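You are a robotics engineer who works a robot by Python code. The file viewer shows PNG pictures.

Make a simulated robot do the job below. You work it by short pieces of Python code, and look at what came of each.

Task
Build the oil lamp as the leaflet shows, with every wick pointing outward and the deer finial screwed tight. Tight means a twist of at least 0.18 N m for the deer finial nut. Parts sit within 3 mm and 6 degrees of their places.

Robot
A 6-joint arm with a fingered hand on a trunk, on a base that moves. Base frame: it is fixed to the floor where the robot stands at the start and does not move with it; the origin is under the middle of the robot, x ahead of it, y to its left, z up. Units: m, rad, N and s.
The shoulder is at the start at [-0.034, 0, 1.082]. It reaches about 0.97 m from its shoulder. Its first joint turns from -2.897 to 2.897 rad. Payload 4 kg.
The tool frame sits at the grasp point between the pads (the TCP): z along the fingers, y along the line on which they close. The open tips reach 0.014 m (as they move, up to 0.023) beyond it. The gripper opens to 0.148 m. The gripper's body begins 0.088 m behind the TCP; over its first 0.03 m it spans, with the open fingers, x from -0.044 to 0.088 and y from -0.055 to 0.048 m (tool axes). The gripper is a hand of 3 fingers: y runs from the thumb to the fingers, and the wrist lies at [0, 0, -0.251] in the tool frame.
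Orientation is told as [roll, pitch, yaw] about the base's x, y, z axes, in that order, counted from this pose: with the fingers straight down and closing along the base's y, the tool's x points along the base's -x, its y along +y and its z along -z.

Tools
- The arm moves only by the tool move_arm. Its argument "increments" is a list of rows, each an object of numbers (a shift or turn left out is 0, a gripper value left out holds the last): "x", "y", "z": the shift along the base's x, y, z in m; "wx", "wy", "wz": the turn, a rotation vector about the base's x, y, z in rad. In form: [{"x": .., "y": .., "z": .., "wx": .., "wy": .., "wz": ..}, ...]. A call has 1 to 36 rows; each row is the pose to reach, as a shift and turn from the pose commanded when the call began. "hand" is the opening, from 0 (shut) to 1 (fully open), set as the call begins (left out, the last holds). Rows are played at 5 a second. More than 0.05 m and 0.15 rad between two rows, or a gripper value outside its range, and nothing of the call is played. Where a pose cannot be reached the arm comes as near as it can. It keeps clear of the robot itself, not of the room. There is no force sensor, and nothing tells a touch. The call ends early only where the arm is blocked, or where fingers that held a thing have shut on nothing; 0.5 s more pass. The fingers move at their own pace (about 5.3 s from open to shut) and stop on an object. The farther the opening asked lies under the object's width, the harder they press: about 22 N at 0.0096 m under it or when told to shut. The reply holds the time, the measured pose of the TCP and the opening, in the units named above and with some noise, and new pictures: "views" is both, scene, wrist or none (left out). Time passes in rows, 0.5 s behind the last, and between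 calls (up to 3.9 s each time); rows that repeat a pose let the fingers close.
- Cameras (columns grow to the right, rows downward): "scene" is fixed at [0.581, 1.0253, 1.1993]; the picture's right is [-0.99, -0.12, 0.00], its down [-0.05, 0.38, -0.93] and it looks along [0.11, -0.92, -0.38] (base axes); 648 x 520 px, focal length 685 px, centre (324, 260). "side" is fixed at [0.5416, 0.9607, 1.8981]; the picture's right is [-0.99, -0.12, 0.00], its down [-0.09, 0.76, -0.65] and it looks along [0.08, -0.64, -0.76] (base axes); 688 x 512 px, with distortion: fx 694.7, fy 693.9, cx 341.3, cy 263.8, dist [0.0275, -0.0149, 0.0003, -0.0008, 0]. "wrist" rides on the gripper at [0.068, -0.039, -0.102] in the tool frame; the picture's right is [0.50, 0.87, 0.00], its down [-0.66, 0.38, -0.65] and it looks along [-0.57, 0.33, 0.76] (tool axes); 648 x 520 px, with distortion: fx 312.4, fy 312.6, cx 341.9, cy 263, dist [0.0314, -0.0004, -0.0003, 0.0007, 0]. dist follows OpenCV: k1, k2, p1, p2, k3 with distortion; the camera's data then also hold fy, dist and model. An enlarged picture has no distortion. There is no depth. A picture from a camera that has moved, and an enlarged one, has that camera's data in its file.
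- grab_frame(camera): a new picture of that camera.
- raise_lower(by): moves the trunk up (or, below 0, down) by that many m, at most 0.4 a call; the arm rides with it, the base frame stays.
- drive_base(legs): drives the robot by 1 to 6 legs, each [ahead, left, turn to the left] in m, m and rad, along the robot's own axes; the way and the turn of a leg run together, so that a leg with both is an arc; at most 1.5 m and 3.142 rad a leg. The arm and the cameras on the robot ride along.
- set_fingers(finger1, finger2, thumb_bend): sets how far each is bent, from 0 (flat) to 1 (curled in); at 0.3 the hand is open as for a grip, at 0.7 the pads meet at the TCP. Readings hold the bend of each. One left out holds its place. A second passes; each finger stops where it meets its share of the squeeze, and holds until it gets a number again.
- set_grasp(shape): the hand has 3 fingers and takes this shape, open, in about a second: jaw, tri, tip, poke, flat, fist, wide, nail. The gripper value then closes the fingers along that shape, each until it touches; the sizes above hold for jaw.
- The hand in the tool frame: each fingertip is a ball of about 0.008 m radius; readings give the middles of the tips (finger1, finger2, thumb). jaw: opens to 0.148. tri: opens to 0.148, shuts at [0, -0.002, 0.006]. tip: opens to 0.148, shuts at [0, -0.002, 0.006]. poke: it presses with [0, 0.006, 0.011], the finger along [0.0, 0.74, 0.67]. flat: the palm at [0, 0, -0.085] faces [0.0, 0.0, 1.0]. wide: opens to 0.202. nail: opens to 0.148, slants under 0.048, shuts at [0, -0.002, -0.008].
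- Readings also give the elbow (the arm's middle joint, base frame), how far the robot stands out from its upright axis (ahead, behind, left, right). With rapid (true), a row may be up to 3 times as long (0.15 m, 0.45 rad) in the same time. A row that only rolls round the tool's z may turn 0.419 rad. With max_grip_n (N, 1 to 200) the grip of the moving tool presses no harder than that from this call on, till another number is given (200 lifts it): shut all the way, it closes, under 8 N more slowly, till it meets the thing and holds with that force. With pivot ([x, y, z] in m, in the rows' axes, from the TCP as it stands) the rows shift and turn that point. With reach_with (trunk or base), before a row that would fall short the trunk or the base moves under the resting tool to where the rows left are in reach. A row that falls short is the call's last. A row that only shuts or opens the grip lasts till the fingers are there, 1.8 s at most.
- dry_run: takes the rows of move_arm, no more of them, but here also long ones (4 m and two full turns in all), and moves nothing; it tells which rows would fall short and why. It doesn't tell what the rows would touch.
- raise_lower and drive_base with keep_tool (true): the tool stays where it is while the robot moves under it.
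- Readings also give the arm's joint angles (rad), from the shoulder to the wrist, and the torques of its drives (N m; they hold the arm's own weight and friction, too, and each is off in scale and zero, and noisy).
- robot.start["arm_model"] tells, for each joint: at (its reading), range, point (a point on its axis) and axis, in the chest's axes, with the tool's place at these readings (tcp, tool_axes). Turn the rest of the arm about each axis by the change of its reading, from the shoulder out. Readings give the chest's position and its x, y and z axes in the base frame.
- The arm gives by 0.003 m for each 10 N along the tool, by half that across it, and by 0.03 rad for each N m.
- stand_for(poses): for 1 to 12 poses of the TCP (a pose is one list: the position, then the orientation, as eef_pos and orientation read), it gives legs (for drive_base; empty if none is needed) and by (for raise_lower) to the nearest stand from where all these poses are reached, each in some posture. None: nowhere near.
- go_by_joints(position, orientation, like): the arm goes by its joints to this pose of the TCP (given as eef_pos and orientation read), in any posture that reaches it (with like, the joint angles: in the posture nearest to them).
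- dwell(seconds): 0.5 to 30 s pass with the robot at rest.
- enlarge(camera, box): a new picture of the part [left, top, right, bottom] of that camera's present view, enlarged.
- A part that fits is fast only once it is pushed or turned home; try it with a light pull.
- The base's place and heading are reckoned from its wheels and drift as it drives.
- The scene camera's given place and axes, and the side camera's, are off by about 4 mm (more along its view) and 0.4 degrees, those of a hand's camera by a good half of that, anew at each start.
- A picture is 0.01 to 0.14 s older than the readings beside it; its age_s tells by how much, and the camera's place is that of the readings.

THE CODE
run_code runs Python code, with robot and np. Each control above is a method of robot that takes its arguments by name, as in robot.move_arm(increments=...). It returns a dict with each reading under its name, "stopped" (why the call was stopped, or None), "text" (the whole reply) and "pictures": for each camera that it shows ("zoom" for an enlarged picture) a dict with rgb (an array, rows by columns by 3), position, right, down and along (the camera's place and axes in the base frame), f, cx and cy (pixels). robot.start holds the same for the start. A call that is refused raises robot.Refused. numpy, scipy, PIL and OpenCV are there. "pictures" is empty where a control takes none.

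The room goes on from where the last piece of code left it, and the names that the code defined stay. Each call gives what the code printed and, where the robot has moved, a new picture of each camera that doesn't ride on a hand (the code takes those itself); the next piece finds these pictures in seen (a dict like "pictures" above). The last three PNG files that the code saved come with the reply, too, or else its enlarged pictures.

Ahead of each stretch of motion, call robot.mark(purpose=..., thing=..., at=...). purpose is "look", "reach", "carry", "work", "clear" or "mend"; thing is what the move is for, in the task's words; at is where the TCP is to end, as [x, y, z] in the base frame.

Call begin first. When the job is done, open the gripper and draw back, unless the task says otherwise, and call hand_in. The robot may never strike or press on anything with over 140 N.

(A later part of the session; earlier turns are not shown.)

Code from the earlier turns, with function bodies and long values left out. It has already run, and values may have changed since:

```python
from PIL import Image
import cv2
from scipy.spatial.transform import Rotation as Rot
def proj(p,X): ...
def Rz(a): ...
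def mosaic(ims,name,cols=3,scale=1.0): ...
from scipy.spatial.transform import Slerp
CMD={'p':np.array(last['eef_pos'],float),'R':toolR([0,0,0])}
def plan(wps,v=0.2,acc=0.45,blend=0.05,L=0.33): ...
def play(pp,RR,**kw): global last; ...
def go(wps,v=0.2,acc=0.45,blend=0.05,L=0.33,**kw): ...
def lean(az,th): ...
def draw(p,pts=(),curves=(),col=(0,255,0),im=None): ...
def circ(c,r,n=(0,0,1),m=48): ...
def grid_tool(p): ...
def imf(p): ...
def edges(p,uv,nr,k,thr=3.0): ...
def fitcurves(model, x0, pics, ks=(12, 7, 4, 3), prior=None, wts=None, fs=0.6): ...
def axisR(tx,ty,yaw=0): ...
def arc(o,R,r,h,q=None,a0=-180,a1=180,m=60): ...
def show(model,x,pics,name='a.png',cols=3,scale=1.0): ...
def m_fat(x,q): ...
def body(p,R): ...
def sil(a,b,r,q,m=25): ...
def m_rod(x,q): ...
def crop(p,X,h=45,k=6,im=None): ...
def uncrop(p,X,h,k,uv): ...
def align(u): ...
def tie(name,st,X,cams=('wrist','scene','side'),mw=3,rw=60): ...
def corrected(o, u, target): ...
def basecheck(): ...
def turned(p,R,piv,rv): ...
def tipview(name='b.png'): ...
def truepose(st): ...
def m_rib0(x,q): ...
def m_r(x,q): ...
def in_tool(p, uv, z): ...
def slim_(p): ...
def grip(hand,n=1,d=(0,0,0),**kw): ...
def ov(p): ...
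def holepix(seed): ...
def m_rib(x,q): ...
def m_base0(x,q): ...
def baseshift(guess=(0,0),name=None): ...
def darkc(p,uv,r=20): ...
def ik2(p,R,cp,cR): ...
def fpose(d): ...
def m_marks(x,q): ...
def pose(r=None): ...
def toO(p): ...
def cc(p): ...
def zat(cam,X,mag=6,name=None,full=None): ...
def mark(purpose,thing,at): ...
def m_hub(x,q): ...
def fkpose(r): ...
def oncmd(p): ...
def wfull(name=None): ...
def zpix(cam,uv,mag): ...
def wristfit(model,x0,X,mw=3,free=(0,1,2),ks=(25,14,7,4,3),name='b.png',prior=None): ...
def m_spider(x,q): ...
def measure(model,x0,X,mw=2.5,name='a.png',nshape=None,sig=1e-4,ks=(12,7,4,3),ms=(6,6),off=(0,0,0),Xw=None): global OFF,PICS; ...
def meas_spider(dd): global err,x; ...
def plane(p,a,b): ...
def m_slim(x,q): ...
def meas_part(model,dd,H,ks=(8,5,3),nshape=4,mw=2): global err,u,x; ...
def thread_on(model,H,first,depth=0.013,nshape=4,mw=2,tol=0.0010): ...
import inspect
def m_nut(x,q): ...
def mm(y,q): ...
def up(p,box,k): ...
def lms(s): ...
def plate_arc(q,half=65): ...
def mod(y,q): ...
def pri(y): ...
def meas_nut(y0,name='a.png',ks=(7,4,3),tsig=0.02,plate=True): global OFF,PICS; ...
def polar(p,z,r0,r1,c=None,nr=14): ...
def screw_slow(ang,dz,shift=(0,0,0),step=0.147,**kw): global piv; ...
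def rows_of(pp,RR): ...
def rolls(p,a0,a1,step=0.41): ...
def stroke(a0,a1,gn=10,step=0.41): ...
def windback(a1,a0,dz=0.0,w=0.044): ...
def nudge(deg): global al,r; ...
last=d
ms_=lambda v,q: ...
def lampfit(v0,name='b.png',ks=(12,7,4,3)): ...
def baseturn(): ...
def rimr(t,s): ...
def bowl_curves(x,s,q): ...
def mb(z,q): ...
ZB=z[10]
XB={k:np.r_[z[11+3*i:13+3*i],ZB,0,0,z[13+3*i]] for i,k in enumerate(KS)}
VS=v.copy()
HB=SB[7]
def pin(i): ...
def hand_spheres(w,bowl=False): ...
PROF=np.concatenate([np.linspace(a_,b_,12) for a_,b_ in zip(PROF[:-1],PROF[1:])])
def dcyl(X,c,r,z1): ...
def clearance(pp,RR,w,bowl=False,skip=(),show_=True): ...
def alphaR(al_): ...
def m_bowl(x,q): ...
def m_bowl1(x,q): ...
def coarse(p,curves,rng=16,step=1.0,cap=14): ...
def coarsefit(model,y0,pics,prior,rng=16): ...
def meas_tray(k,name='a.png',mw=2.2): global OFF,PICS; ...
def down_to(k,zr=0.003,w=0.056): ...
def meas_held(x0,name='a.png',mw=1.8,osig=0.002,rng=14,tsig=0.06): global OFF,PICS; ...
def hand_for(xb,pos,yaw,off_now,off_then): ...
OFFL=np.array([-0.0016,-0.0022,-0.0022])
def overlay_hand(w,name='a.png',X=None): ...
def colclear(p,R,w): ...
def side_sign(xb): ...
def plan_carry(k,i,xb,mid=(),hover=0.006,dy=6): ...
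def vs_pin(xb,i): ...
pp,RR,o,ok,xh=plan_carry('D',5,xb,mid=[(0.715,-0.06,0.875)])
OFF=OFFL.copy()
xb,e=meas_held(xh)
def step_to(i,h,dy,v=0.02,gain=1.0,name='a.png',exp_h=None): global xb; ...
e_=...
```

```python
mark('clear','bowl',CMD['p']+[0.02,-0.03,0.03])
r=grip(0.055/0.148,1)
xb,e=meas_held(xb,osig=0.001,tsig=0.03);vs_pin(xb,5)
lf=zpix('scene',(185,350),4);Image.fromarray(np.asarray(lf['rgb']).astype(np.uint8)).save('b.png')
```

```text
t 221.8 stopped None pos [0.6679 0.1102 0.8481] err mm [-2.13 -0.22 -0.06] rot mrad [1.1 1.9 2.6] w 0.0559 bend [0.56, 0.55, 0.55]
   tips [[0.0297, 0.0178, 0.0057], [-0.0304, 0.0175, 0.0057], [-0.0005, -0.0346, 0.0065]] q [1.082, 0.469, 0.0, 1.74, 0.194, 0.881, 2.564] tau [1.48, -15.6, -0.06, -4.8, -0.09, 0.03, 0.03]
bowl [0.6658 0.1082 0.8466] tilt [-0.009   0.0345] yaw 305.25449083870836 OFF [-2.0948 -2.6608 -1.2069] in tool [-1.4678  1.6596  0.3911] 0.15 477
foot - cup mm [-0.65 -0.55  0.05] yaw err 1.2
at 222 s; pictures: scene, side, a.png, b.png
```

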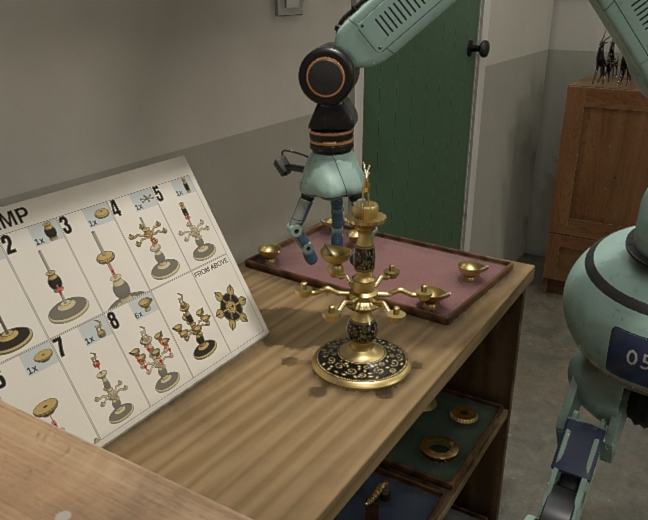

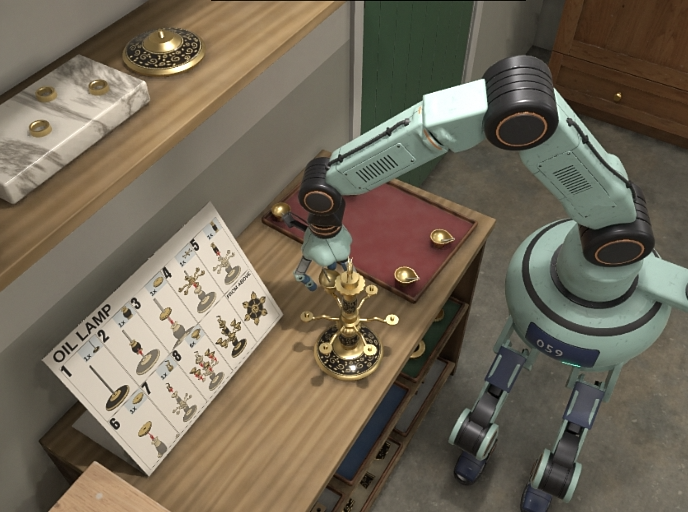

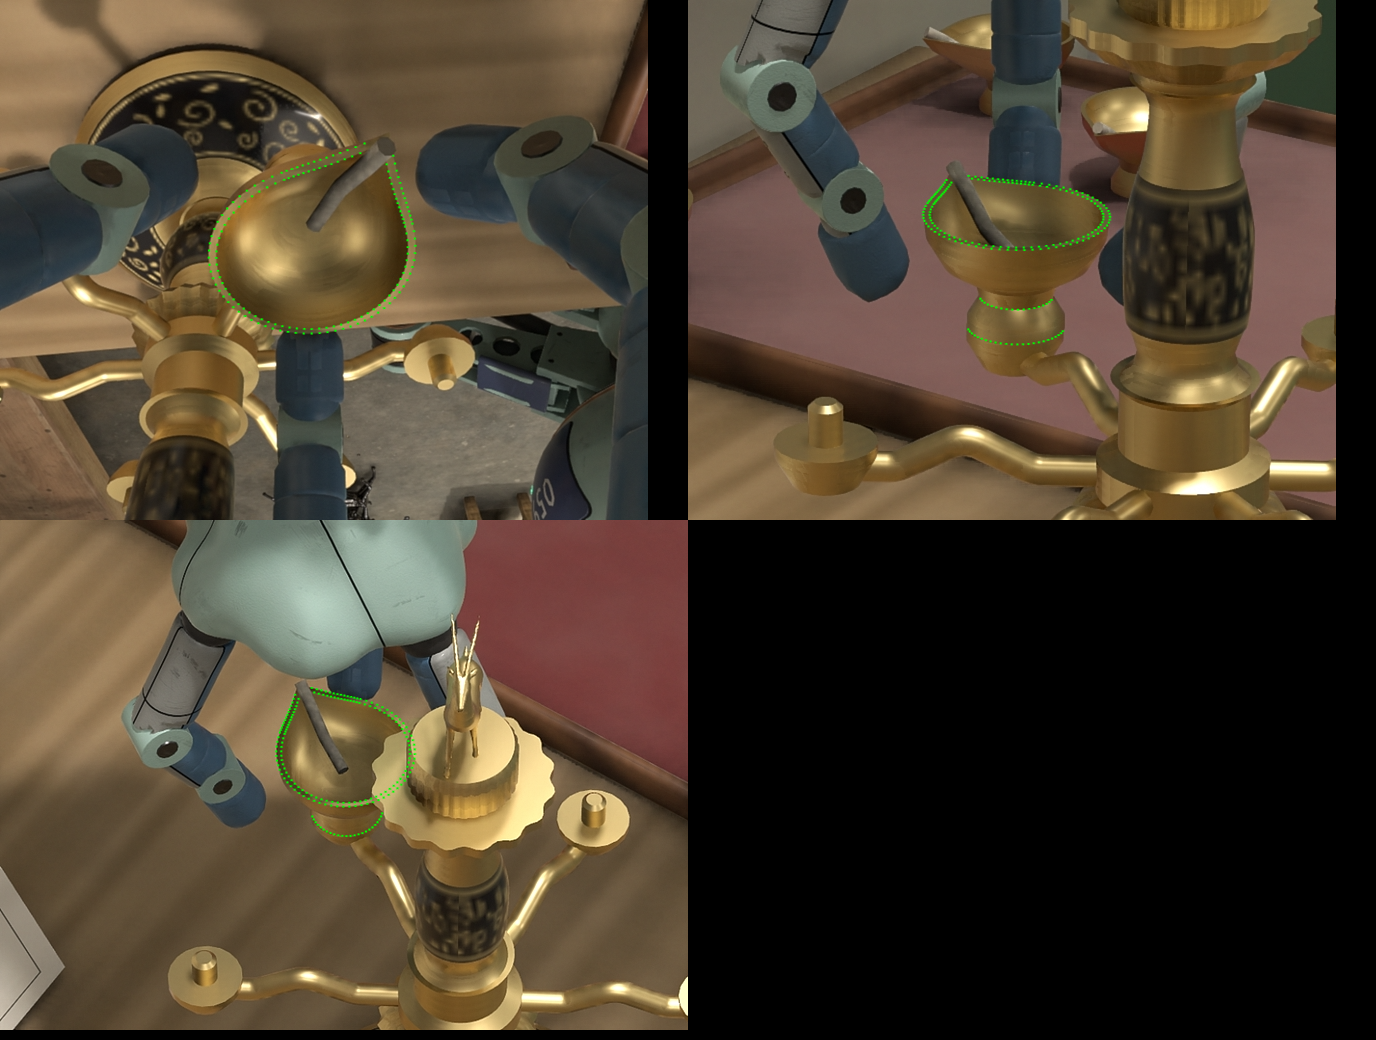

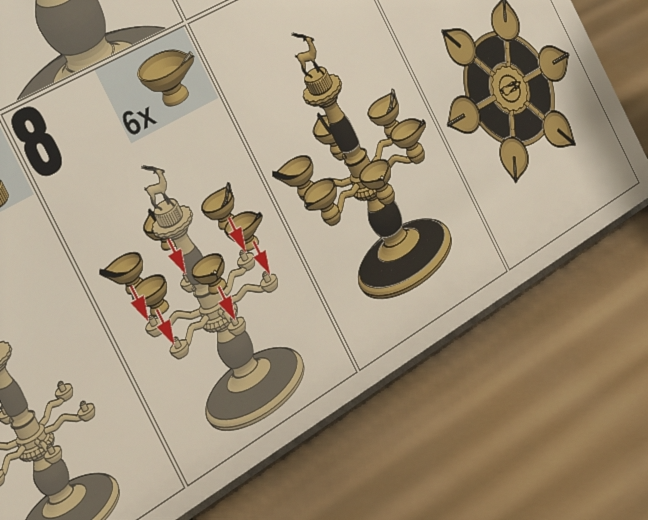

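```python
XB['D']=xb.copy();OFFL=np.array([-0.0019,-0.0025,-0.0011]);OFFT=np.array([-0.0024,-0.0032,-0.0024])
def plan_next(i,k,rel,mid=(),w=0.056):
    c,a_=pin(i);e_=np.array([np.cos(a_),np.sin(a_),0]);s=side_sign(xb)[0];p0=CMD['p'];R1=Rz(np.radians(6)*s)@CMD['R']
    b_=XB[k];Rg=lean(np.degrees(b_[5])+rel,0);hov=np.r_[b_[:2],ZB+0.030]-OFFT
    pts=[p0+e_*0.05+[0,0,0.04]]+[np.array(m_) for m_ in mid]+[hov+[0,0,0.055]]
    sl=Slerp([0,1],Rot.from_matrix([R1,Rg]));L_=np.r_[0,np.cumsum(np.linalg.norm(np.diff(pts,axis=0),axis=1))];L_/=L_[-1]
    wps=[(p0+e_*0.002+[0,0,0.027],R1,0.05)]+[(p_,sl(l_).as_matrix(),0.12 if l_==0 else 0.22) for p_,l_ in zip(pts,L_)]+[(hov,Rg,0.12)]
    pp,RR=plan(wps,blend=[0.009,0.025]+[0.06]*len(mid)+[0.045]);print(len(pp),'rows');o=clearance(pp,RR,w);d=robot.dry_run(increments=rows_of(pp,RR))['text'];print(d.split('\n')[0])
    return pp,RR,o,'every row is in reach' in d
pp,RR,o,ok=plan_next(5,'F',-86,mid=[(0.70,-0.15,0.87)])
assert ok and min(c[0] for c in o.values())>0.002
mark('reach','bowl',pp[-1]-[0,0,0.027]);r=play(pp,RR);OFF=OFFT.copy()
meas_tray('F')
def check_placed(ks,name='b.png'):
    ims=[]
    for k,i in ks:
        x0=XB[k];X=x0[:3]-[0,0,0.012];pics=[zat('scene',X,6),zat('side',X,6)];pr=lambda y:(y-x0)/[0.003,0.003,0.003,0.03,0.03,0.06]
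        y=coarsefit(m_bowl,x0,pics,pr,8);y,e,n=fitcurves(m_bowl,y,pics,ks=(4,3,2.5),prior=pr);print(k,'tilt',np.round(np.degrees(y[3:5]),1),round(e,2),end=' ');vs_pin(y,i);XB[k]=y
        ims+=[crop(p,X,h=170,k=1,im=draw(p,[],m_bowl(y,cc(p)))) for p in pics]
    if name: mosaic(ims,name,4)
check_placed([('D',5)],None)
```

```text
20 rows
{'column': (5, 'f2 2.4', 1.25), 'spider': (3, 'th 0.0', 0.0), 'wall': (13, 'f1 2.0', 19.0), 'tray': (38, 'f1 0.0', 20.0), 'D': (2, 'f2 0.0', 1.0), 'F': (16, 'f1 0.0', 20.0), 'E': (35, 'th 0.0', 20.0)}
every row is in reach
Traceback (most recent call last):
  File "code133", line 11, in <module>
    assert ok and min(c[0] for c in o.values())>0.002
           ^^^^^^^^^^^^^^^^^^^^^^^^^^^^^^^^^^^^^^^^^^
AssertionError
at 222 s; pictures: scene, side
```

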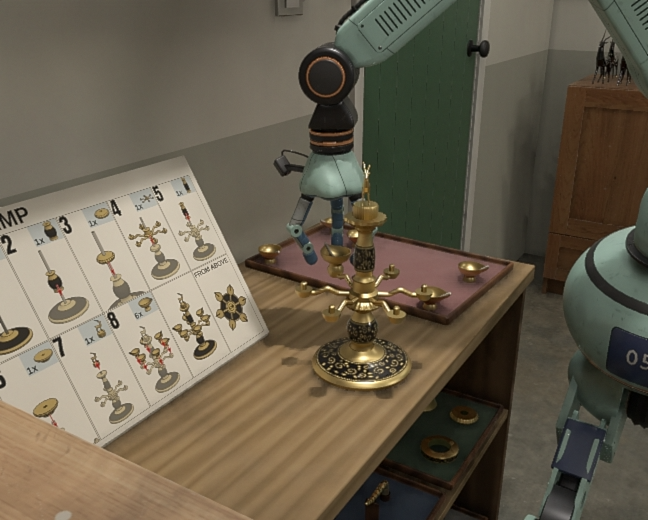

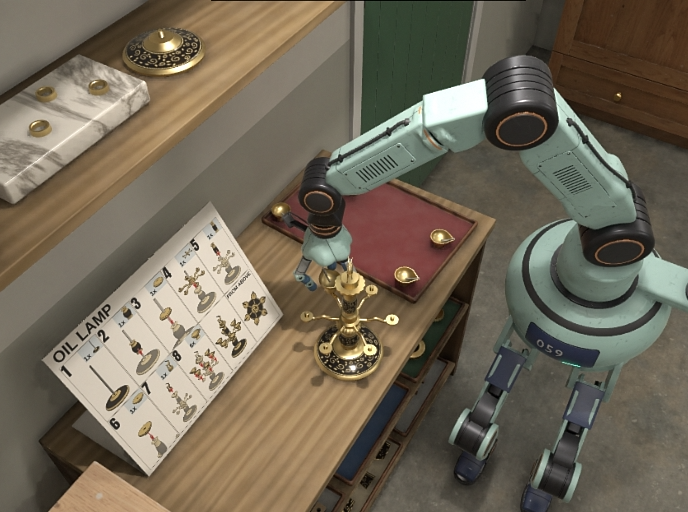

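```python
def plan_next(i,k,rel,mid=(),w=0.059):
    c,a_=pin(i);e_=np.array([np.cos(a_),np.sin(a_),0]);s=side_sign(xb)[0];p0=CMD['p'];R1=Rz(np.radians(8)*s)@CMD['R']
    cen=xb[:3]-OFF-CMD['R']@np.array([-0.0008,0.0007,0])-p0;cen[2]=0
    b_=XB[k];Rg=lean(np.degrees(b_[5])+rel,0);hov=np.r_[b_[:2],ZB+0.030]-OFFT
    pts=[p0+e_*0.05+[0,0,0.043]]+[np.array(m_) for m_ in mid]+[hov+[0,0,0.055]]
    sl=Slerp([0,1],Rot.from_matrix([R1,Rg]));L_=np.r_[0,np.cumsum(np.linalg.norm(np.diff(pts,axis=0),axis=1))];L_/=L_[-1]
    wps=[(p0+cen+[0,0,0.031],R1,0.05)]+[(p_,sl(l_).as_matrix(),0.12 if l_==0 else 0.22) for p_,l_ in zip(pts,L_)]+[(hov,Rg,0.12)]
    pp,RR=plan(wps,blend=[0.010,0.025]+[0.06]*len(mid)+[0.045]);print(len(pp),'rows');o=clearance(pp,RR,w);d=robot.dry_run(increments=rows_of(pp,RR))['text'];print(d.split('\n')[0])
    return pp,RR,o,'every row is in reach' in d
def check_placed(ks,name='b.png'):
    ims=[]
    for k,i in ks:
        x0=XB[k];X=x0[:3]-[0,0,0.012];pics=[zat('scene',X,6),zat('side',X,6)];pr=lambda y:(y-x0)/[0.003,0.003,0.003,0.03,0.03,0.06]
        y=coarsefit(m_bowl,x0,pics,pr,8);y,e,n=fitcurves(m_bowl,y,pics,ks=(4,3,2.5),prior=pr);print(k,'tilt',np.round(np.degrees(y[3:5]),1),round(e,2),end=' ');vs_pin(y,i)
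        ims+=[crop(p,X,h=170,k=1,im=draw(p,[],m_bowl(y,cc(p)))) for p in pics]
    if name: mosaic(ims,name,4)
pp,RR,o,ok=plan_next(5,'F',-86,mid=[(0.70,-0.15,0.87)])
assert ok and min(c[0] for c in o.values())>0.0025
mark('reach','bowl',pp[-1]-[0,0,0.027]);r=play(pp,RR,hand=0.059/0.148);OFF=OFFT.copy()
meas_tray('F');check_placed([('D',5)],None)
```

```text
21 rows
{'column': (4, 'f2 2.4', 1.5), 'spider': (3, 'th 0.0', 0.0), 'wall': (12, 'f1 2.0', 20.0), 'tray': (38, 'f1 0.0', 21.0), 'D': (4, 'f2 0.0', 0.0), 'F': (16, 'f1 0.0', 21.0), 'E': (34, 'th 0.0', 21.0)}
every row is in reach
t 226.4 stopped None pos [ 0.7155 -0.3608  0.7673] err mm [-0.26 -2.69 -0.74] rot mrad [ 2.3  2.2 -4. ] w 0.06 bend [0.54, 0.54, 0.54]
   tips [[0.0321, 0.0188, 0.0062], [-0.0329, 0.0189, 0.0066], [-0.0002, -0.0369, 0.0056]] q [1.808, 1.201, 0.0, 0.827, 0.209, 1.171, 0.396] tau [2.98, -22.97, 0.01, -4.98, 0.02, 0.03, 0.02]
F [ 0.7133 -0.3618  0.7356  0.      0.      0.3659] 20.963858175021162 OFF [-2.0684 -3.3747 -1.1626] in tool [-0.4668  0.1198 31.2374] 0.29 455
D tilt [ 0. -0.] 0.19 foot - cup mm [-0.67 -0.54  0.05] yaw err 1.3
at 226 s; pictures: scene, side, a.png
```

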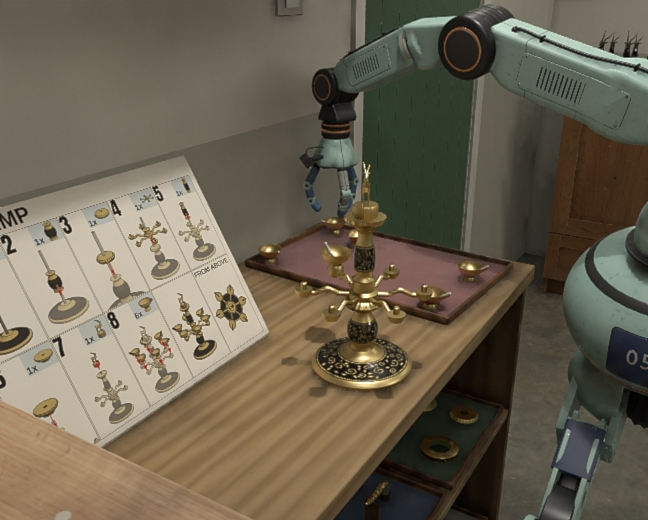

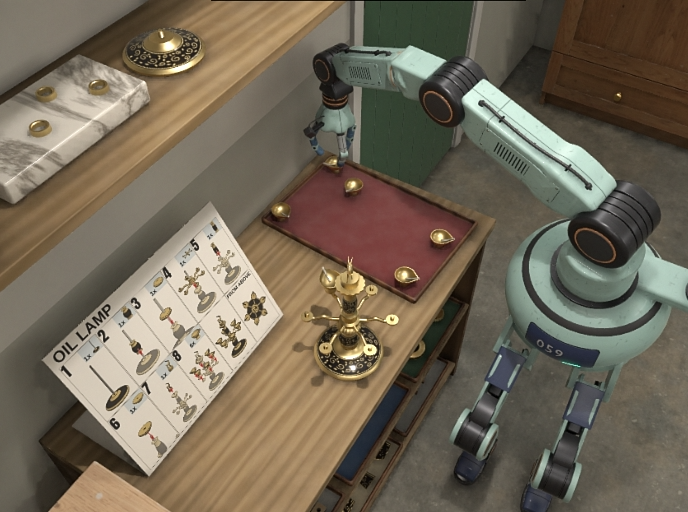

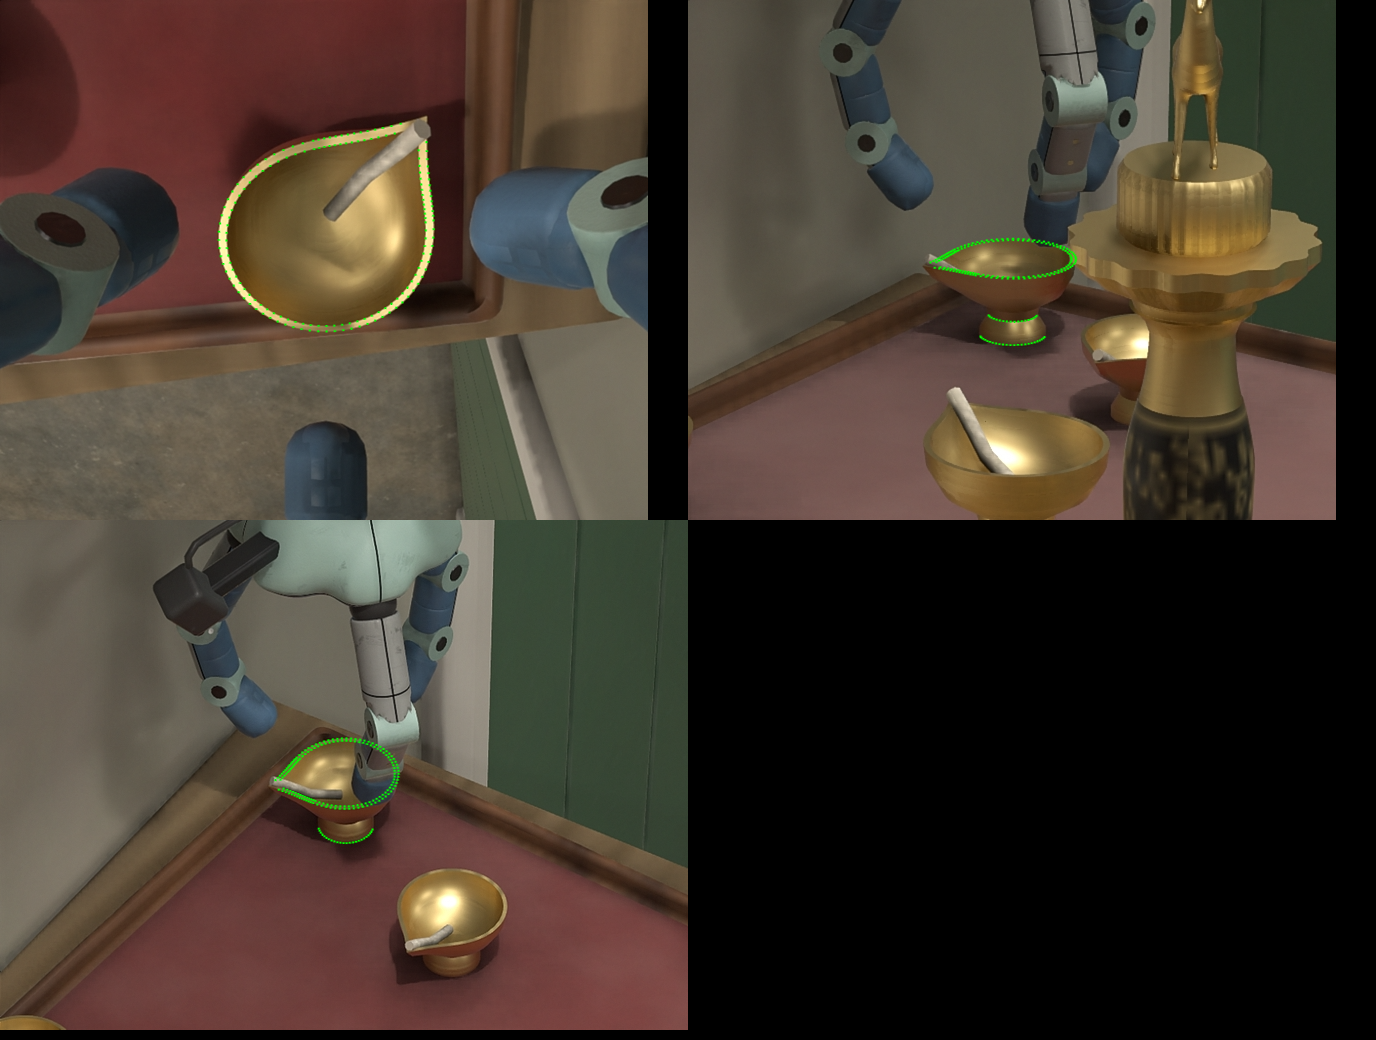

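```python
def pick(k,rel,zr=0.003,w=0.056):
    global xb
    b_=XB[k];Rg=lean(np.degrees(b_[5])+rel,0);sp=Rg.T@Rz(b_[5])[:,0];F=np.array([[0.866,0.5,0],[-0.866,0.5,0],[0,-1,0]]);f=F[(F@sp).argmax()]
    want=np.array([-0.0004,0.0009,zr])-0.0009*f
    go([(b_[:3]-OFF-Rg@want,Rg)],v=0.045,hand=w/0.148);e=meas_tray(k,mw=1.8)
    got=CMD['R'].T@(XB[k][:3]-OFF-CMD['p']);print('off wanted mm',(got-want)*1e3)
    if np.linalg.norm((got-want)[:2])>0.0022 or not -0.0018<(got-want)[2]<0.0013 or e>0.45: print('NOT CLOSED');return False
    grip(0,1,max_grip_n=6);x0=XB[k].copy();x0[2]+=0.0015;x0[5]+=0.06*side_sign(x0)[0];xb,e=meas_held(x0,osig=0.0005);return True
pick('F',-87)
```

```text
t 227.7 stopped None pos [ 0.7168 -0.3581  0.74  ] err mm [ 0.49 -0.56  0.2 ] rot mrad [-4.9  1.1 -1.1] w 0.0575 bend [0.55, 0.55, 0.54]
   tips [[0.0319, 0.0185, 0.0056], [-0.0312, 0.018, 0.0043], [0.0003, -0.0359, 0.0049]] q [1.794, 1.236, 0.0, 0.838, 0.208, 1.121, 0.424] tau [2.74, -23.37, -0.47, -5.71, -0.04, -0.02, 0.04]
F [ 0.7133 -0.3616  0.7356  0.      0.      0.3573] 20.47104520379246 OFF [-0.9737 -2.5737 -1.1863] in tool [-2.473   0.5731  2.9763] 0.27 420
off wanted mm [-1.2936  0.1231 -0.0237]
t 229.3 stopped None pos [ 0.7167 -0.3582  0.74  ] err mm [ 0.39 -0.66  0.2 ] rot mrad [-4.9  1.1 -1.1] w 0.0367 bend [0.61, 0.6, 0.6]
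   tips [[0.0215, 0.012, 0.0053], [-0.0224, 0.0135, 0.0047], [-0.0002, -0.0241, 0.0048]] q [1.794, 1.236, 0.0, 0.84, 0.208, 1.119, 0.424] tau [2.95, -23.03, -0.23, -5.82, -0.06, 0.06, 0.06]
bowl [ 0.7113 -0.3607  0.739 ] tilt [ 2.1676 -2.4341] yaw 27.725028808885696 OFF [-4.0787 -1.7824 -1.4172] in tool [-1.4494  0.9057 -0.5989] 0.44 327
at 229 s; pictures: scene, side, a.png
```

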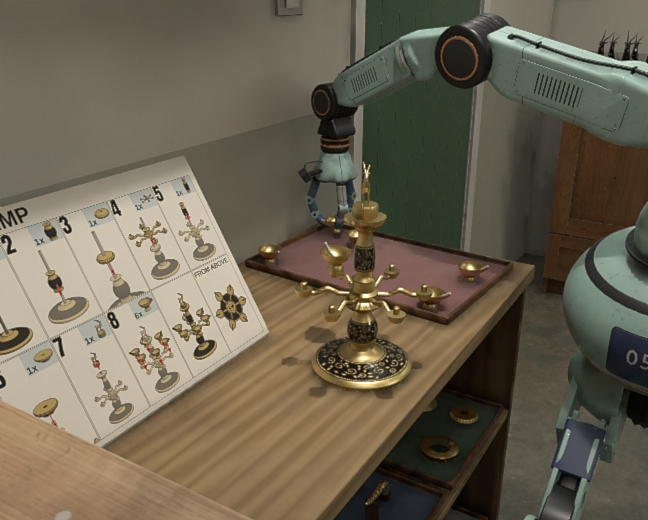

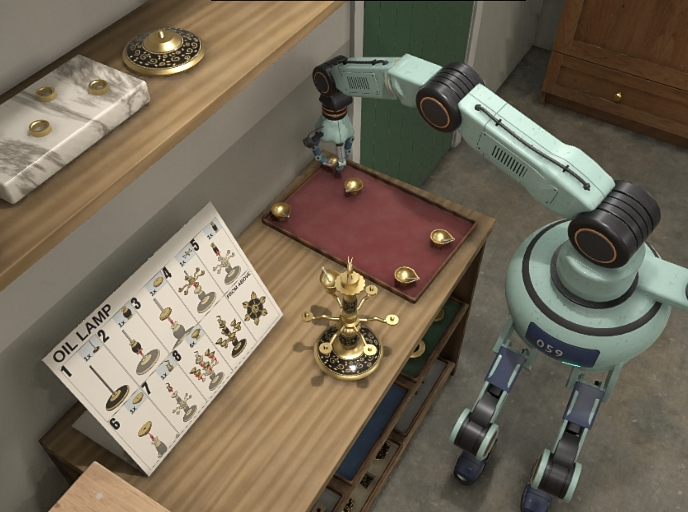

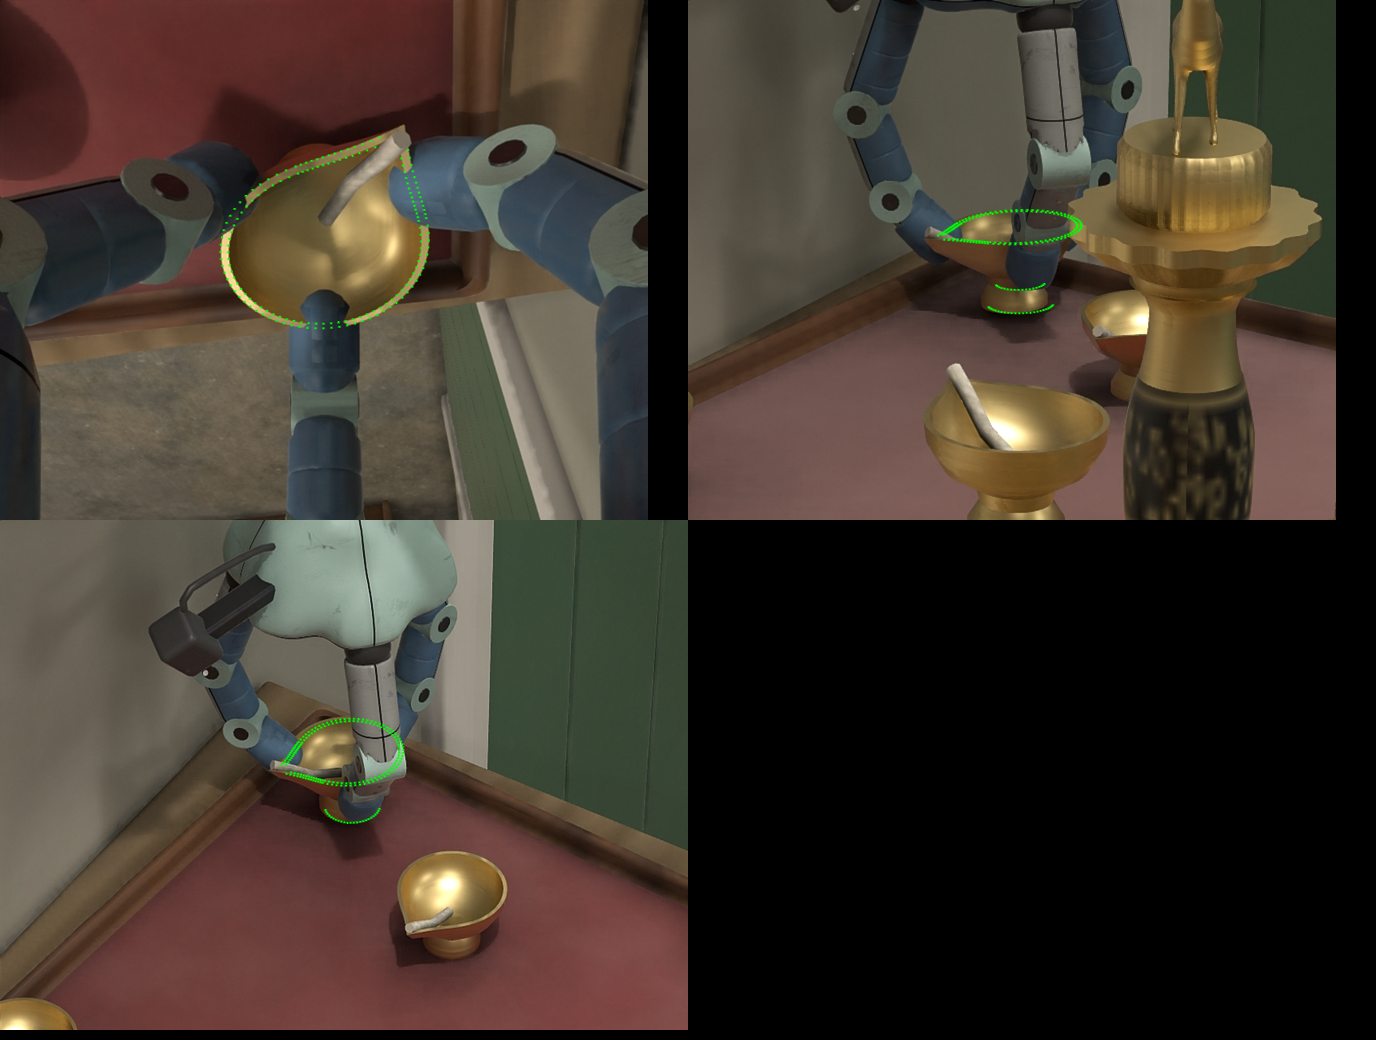

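```python
def addmask(p,X):
    q=cc(p);H,W=np.asarray(p['rgb']).shape[:2];M=np.zeros((H,W),np.uint8)
    rho=np.mean(np.linalg.norm(np.array(last['fingertips'])[:,:2],axis=1));S,nm=hand_spheres(2*(rho-0.008));S=S.copy();S[-2,3]=0.018;S[-1,3]=0.012;S[48,3]=0.047
    off=0 if p['cam']=='wrist' else OFF;Wp=CMD['p']+off+S[:,:3]@CMD['R'].T;rad=S[:,3]
    if p['cam']=='wrist': Wp,rad=Wp[:48],rad[:48]
    dX=np.linalg.norm(X-q['position'])
    for j,(x_,r_) in enumerate(zip(Wp,rad)):
        dep=(x_-q['position'])@q['along']
        if dep>0.02 and (np.linalg.norm(x_-q['position'])<dX+0.012 or (j<48 and j%16<2 and rho<0.03)):
            cv2.circle(M,tuple(np.round(proj(q,x_)).astype(int)),int(q['f']*r_/dep)+1,1,-1)
    if p['cam']!='wrist' and X[1]<VS[1]-0.02:
        for z_,r_ in PROF[PROF[:,0]>0.79]: cv2.fillConvexPoly(M,np.round(proj(q,circ(np.r_[VS[:2],z_],r_+0.0005,m=24))).astype(np.int32),1)
    p['mask']=M;return p
_edges=edges
def edges(p,uv,nr,k,thr=3.0):
    pt,ok=_edges(p,uv,nr,k,thr)
    if 'mask' in p:
        M=p['mask'];i=np.clip(np.round(pt).astype(int),0,[M.shape[1]-1,M.shape[0]-1]);ok=ok&(M[i[:,1],i[:,0]]==0)
    return pt,ok
exec(inspect.getsource(coarse).replace("U=np.concatenate(U);Nr=np.concatenate(Nr);","U=np.concatenate(U);Nr=np.concatenate(Nr);Mk=p.get('mask',np.zeros(f.shape[:2],np.uint8));gx[Mk>0]=0;gy[Mk>0]=0;ii=np.clip(np.round(U).astype(int),0,[Mk.shape[1]-1,Mk.shape[0]-1]);Nr=Nr*(Mk[ii[:,1],ii[:,0]]==0)[:,None];"))
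def meas_held(x0,name='a.png',mw=1.8,osig=0.002,rng=14,tsig=0.06):
    global OFF,PICS
    X=x0[:3]-[0,0,0.012];pics=[zat('wrist',x0[:3],mw),zat('scene',X,6),zat('side',X,6)]
    m=lambda y,q:[c-(y[6:9] if q['cam']=='wrist' else 0) for c in m_bowl(y,q)]
    y0=np.r_[x0[:6],OFF];pr=lambda y:np.tile((y-y0)/[0.004,0.004,0.004,tsig,tsig,0.06,osig,osig,osig]/2,4);y=y0
    for it in range(2):
        for p in pics: addmask(p,x0[:3])
        y=coarsefit(m,y,pics,pr,rng if it==0 else 8);y,e,n=fitcurves(m,y,pics,ks=(4,3.5,3,2.5),prior=pr);OFF=y[6:9].copy()
    if name: show(m,y,pics,name,2)
    PICS=pics
    print('bowl',y[:3],'tilt',np.degrees(y[3:5]),'yaw',np.degrees(y[5]),'OFF',OFF*1e3,'in tool',CMD['R'].T@(y[:3]-OFF-CMD['p'])*1e3,round(e,2),n);return y[:6],e
exec(inspect.getsource(meas_tray).replace("o0=OFF.copy()","o0=OFF.copy();pics=[addmask(p,x0[:3]) for p in pics]"))
OFF=np.array([-0.001,-0.0026,-0.0012]);x0=XB['F'].copy();x0[2]+=0.0025;x0[5]+=0.1
xb,e=meas_held(x0,osig=0.0005)
```

```text
bowl [ 0.7141 -0.362   0.7386] tilt [ 2.9355 -2.7105] yaw 28.16559045326816 OFF [-1.2977 -3.0599 -1.7957] in tool [-1.3942  1.0074 -0.5632] 0.19 263
at 229 s; pictures: a.png
```

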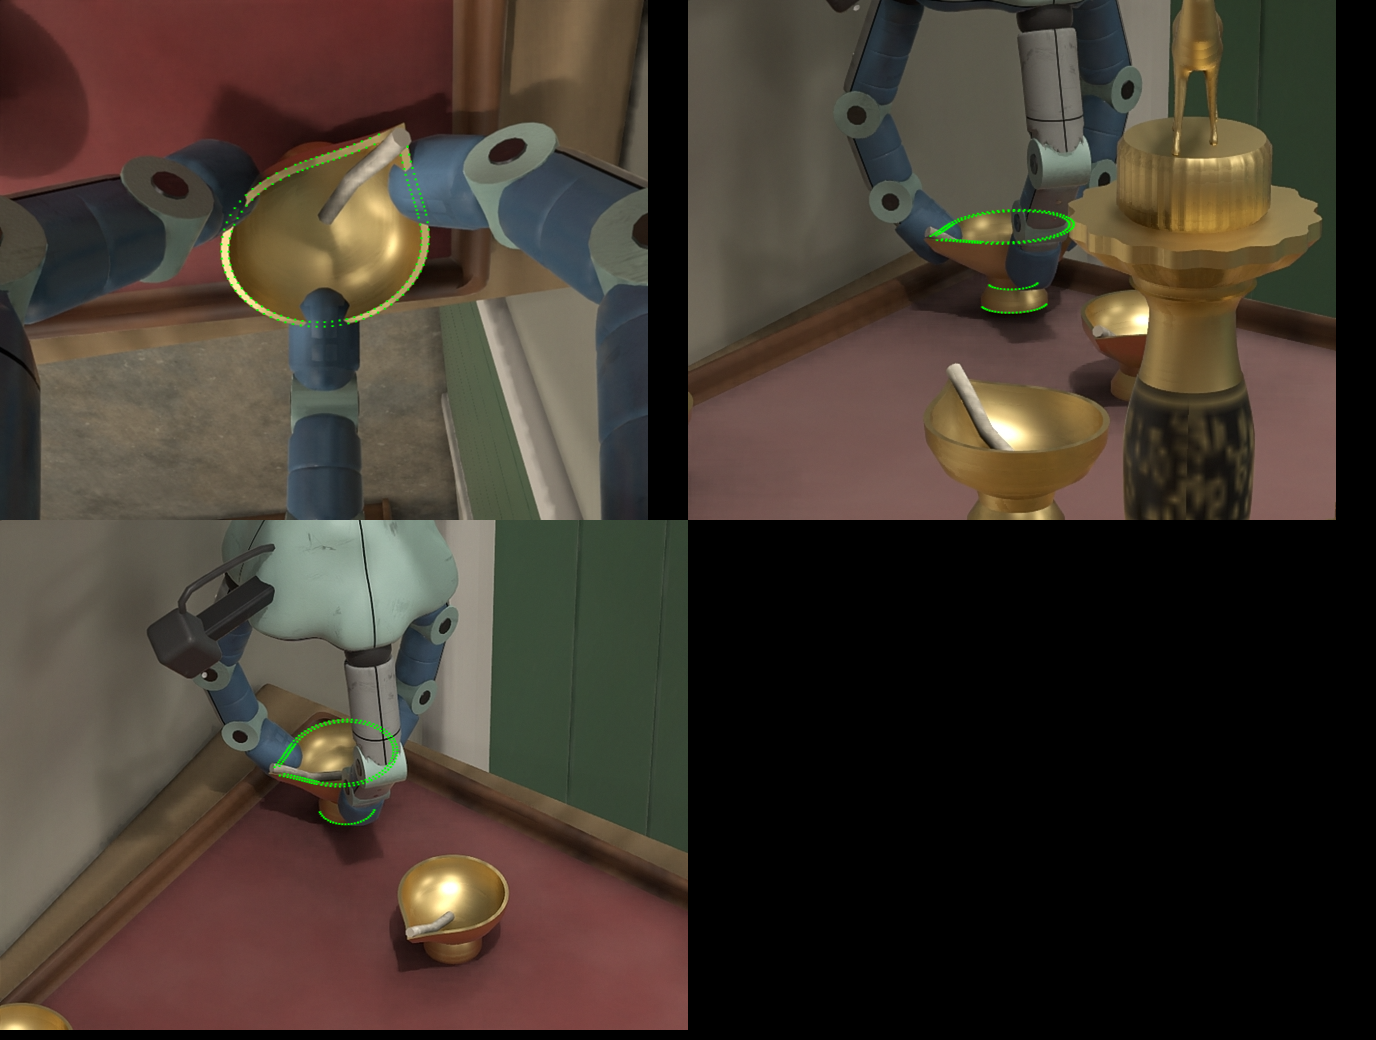

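```python
pp,RR,o,ok,xh=plan_carry('F',0,xb,mid=[(0.735,-0.10,0.875),(0.752,0.08,0.895)],dy=7)
c,a_=pin(0)
for w in(0.034,0.055):
  for h in(0,0.008,0.0155):
    print(w,h,[float(round(1e3*colclear(*hand_for(xb,c+[0,0,h+HB],a_+np.radians(dy),OFF,OFFL),w),1)) for dy in(0,2,4,7)])
assert ok and o['column'][0]>0.004 and min(c[0] for k,c in o.items() if k not in('tray','spider','column'))>0.007
mark('carry','bowl',pp[-1]-[0,0,0.0155]);r=play(pp,RR);OFF=OFFL.copy()
xb,e=meas_held(xh);e_=vs_pin(xb,0)
```

```text
22 rows (np.float64(1.0), np.float64(25.798995502580354))
{'column': (7, 'f2 2.4', 22.0), 'spider': (1, 'foot', 22.0), 'wall': (18, 'f1 2.0', 0.0), 'tray': (-7, 'foot', 0.0), 'D': (29, 'f2 0.6', 22.0), 'E': (25, 'th 1.2', 0.0)}
every row is in reach
0.034 0 [5.2, 6.2, 7.2, 8.9]
0.034 0.008 [3.3, 4.5, 5.7, 7.6]
0.034 0.0155 [2.3, 3.6, 4.9, 7.0]
0.055 0 [3.7, 4.7, 5.8, 7.6]
0.055 0.008 [1.3, 2.6, 4.0, 6.1]
0.055 0.0155 [0.3, 1.7, 3.2, 5.5]
t 234.1 stopped None pos [0.7054 0.1853 0.8612] err mm [ 0.01 -0.66 -1.37] rot mrad [ 1.7  2.8 -0.4] w 0.0371 bend [0.61, 0.61, 0.61]
   tips [[0.022, 0.0136, 0.0046], [-0.0222, 0.013, 0.0049], [-0.0002, -0.0241, 0.0048]] q [0.934, 0.51, 0.0, 1.574, 0.113, 0.927, 1.623] tau [1.42, -17.29, -0.37, -5.51, -0.08, 0.08, 0.01]
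bowl [0.7038 0.183  0.8626] tilt [-0.3915  1.3501] yaw 11.251408291856658 OFF [-0.7391 -1.78   -1.5423] in tool [-1.0152  1.2046 -1.4854] 0.15 248
foot - cup mm [ 1.72 -0.05 16.01] yaw err 7.2
at 234 s; pictures: scene, side, a.png
```

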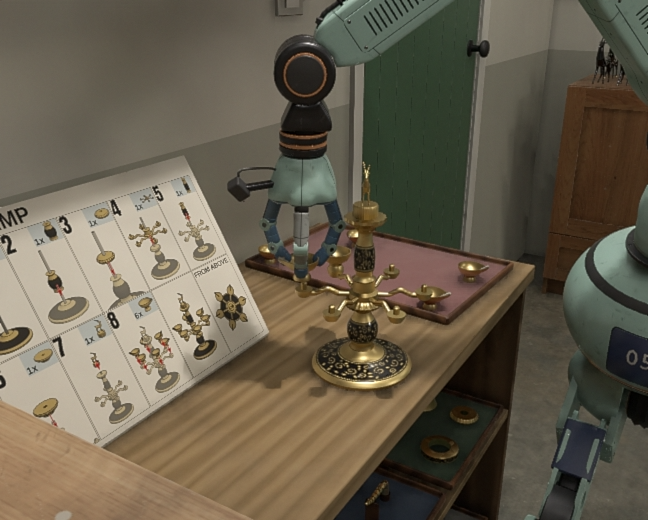

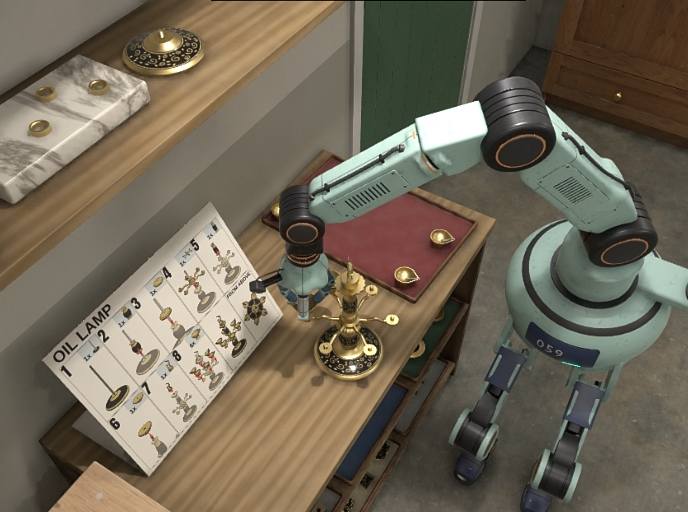

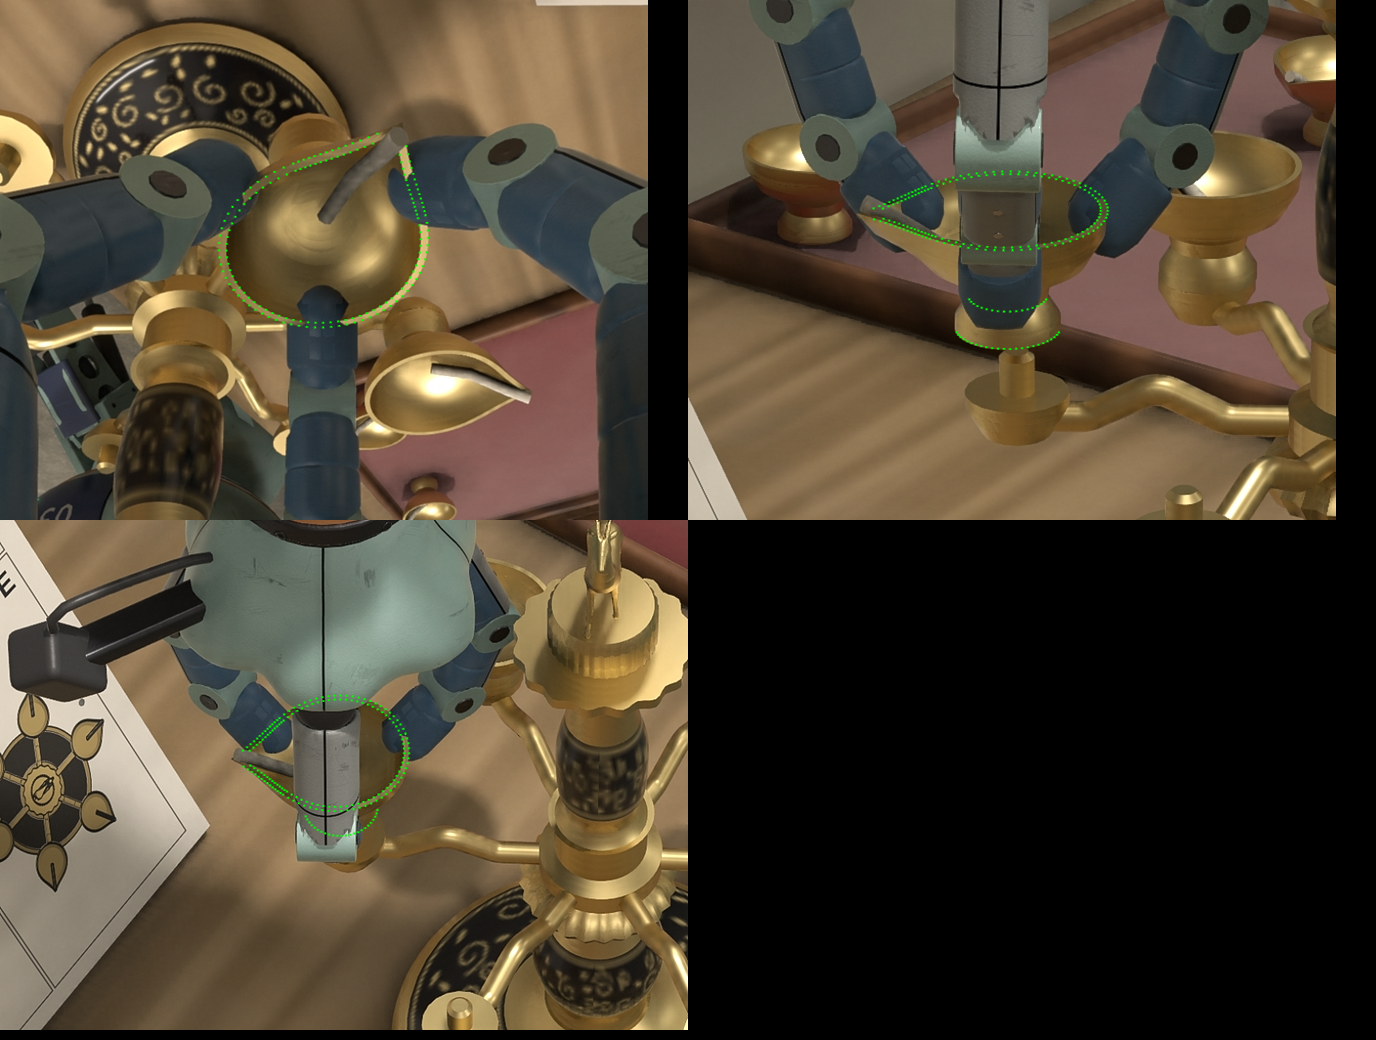

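```python
def seat(i,gain=0.75):
    global xb,e_
    c,a_=pin(i);s=side_sign(xb)[0];e_=xb[:3]-axisR(*xb[3:5])[:,2]*HB-c;lat=np.r_[e_[:2]*(1-gain),0]
    W_=[hand_for(xb,c+[0,0,h+HB]+lat,a_+np.radians(dy)*s,OFF,OFF) for h,dy in((0.0118,5),(0.0075,3.5))]
    go(W_,v=0.018,L=0.1,blend=0.001)
    xb,e=meas_held(np.r_[c+[0,0,0.0075+HB],0,0,a_+np.radians(3.5)*s],osig=0.001,tsig=0.03);e_=vs_pin(xb,i)
    if np.linalg.norm(e_[:2])>0.0014 or e_[2]>0.0088 or e>0.4: print('NOT ON PIN');return False
    e_=step_to(i,-0.0002,-0.3,v=0.015,gain=0.5);return abs(e_[2])<0.0006 and abs((np.degrees(xb[5]-a_)+180)%360-180)<2 and np.degrees(np.hypot(*xb[3:5]))<2
def let_go(k,i):
    global xb
    c,a_=pin(i);mark('clear','bowl',CMD['p']+[0.05*np.cos(a_),0.05*np.sin(a_),0.043]);grip(0.055/0.148,1)
    xb,e=meas_held(xb,osig=0.001,tsig=0.03);vs_pin(xb,i);XB[k]=xb.copy()
if seat(0): let_go('F',0)
```

```text
t 234.9 stopped None pos [0.7043 0.1847 0.8521] err mm [-0.05 -0.61 -1.99] rot mrad [0.7 1.7 1.6] w 0.0372 bend [0.61, 0.61, 0.61]
   tips [[0.022, 0.0136, 0.0046], [-0.0222, 0.013, 0.0049], [-0.0002, -0.0241, 0.0048]] q [0.942, 0.52, 0.0, 1.585, 0.145, 0.909, 1.655] tau [1.48, -17.26, -0.19, -5.29, -0.02, 0.0, 0.07]
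bowl [0.7029 0.1824 0.8543] tilt [0.3151 0.3395] yaw 7.471396249846534 OFF [-0.5581 -1.7095 -1.3534] in tool [-0.9968  1.227  -1.534 ] 0.11 256
foot - cup mm [ 0.47 -0.13  7.74] yaw err 3.4
t 236.0 stopped None pos [0.7042 0.1839 0.845 ] err mm [ 0.07 -1.25 -1.17] rot mrad [-0.7  3.5 -0.7] w 0.0372 bend [0.61, 0.61, 0.61]
   tips [[0.022, 0.0136, 0.0046], [-0.0222, 0.013, 0.0049], [-0.0002, -0.0241, 0.0048]] q [0.942, 0.529, 0.0, 1.595, 0.152, 0.89, 1.716] tau [1.19, -17.77, -0.58, -4.97, -0.14, -0.07, -0.04]
bowl [0.7026 0.1813 0.8469] tilt [ 0.2706 -0.745 ] yaw 3.7954874592983945 OFF [-0.4151 -2.9115 -1.2533] in tool [-0.9726  1.0484 -1.9552] 0.12 254
foot - cup mm [ 0.26 -0.7   0.32] yaw err -0.3
t 237.0 stopped None pos [0.7042 0.184  0.8451] err mm [ 0.06 -1.15 -1.07] rot mrad [-0.8  1.5 -2.7] w 0.0556 bend [0.56, 0.55, 0.55]
   tips [[0.0297, 0.0166, 0.0052], [-0.0297, 0.018, 0.0063], [-0.0002, -0.0349, 0.0049]] q [0.942, 0.527, 0.0, 1.595, 0.152, 0.888, 1.717] tau [1.5, -17.32, -0.65, -4.92, -0.05, -0.01, 0.02]
bowl [0.7022 0.1816 0.8467] tilt [-0.0607 -0.114 ] yaw 4.60820743602959 OFF [-0.7043 -2.4605 -1.163 ] in tool [-1.1549  1.2187 -1.6659] 0.11 406
foot - cup mm [-0.04 -0.75  0.12] yaw err 0.5
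at 237 s; pictures: scene, side, a.png
```

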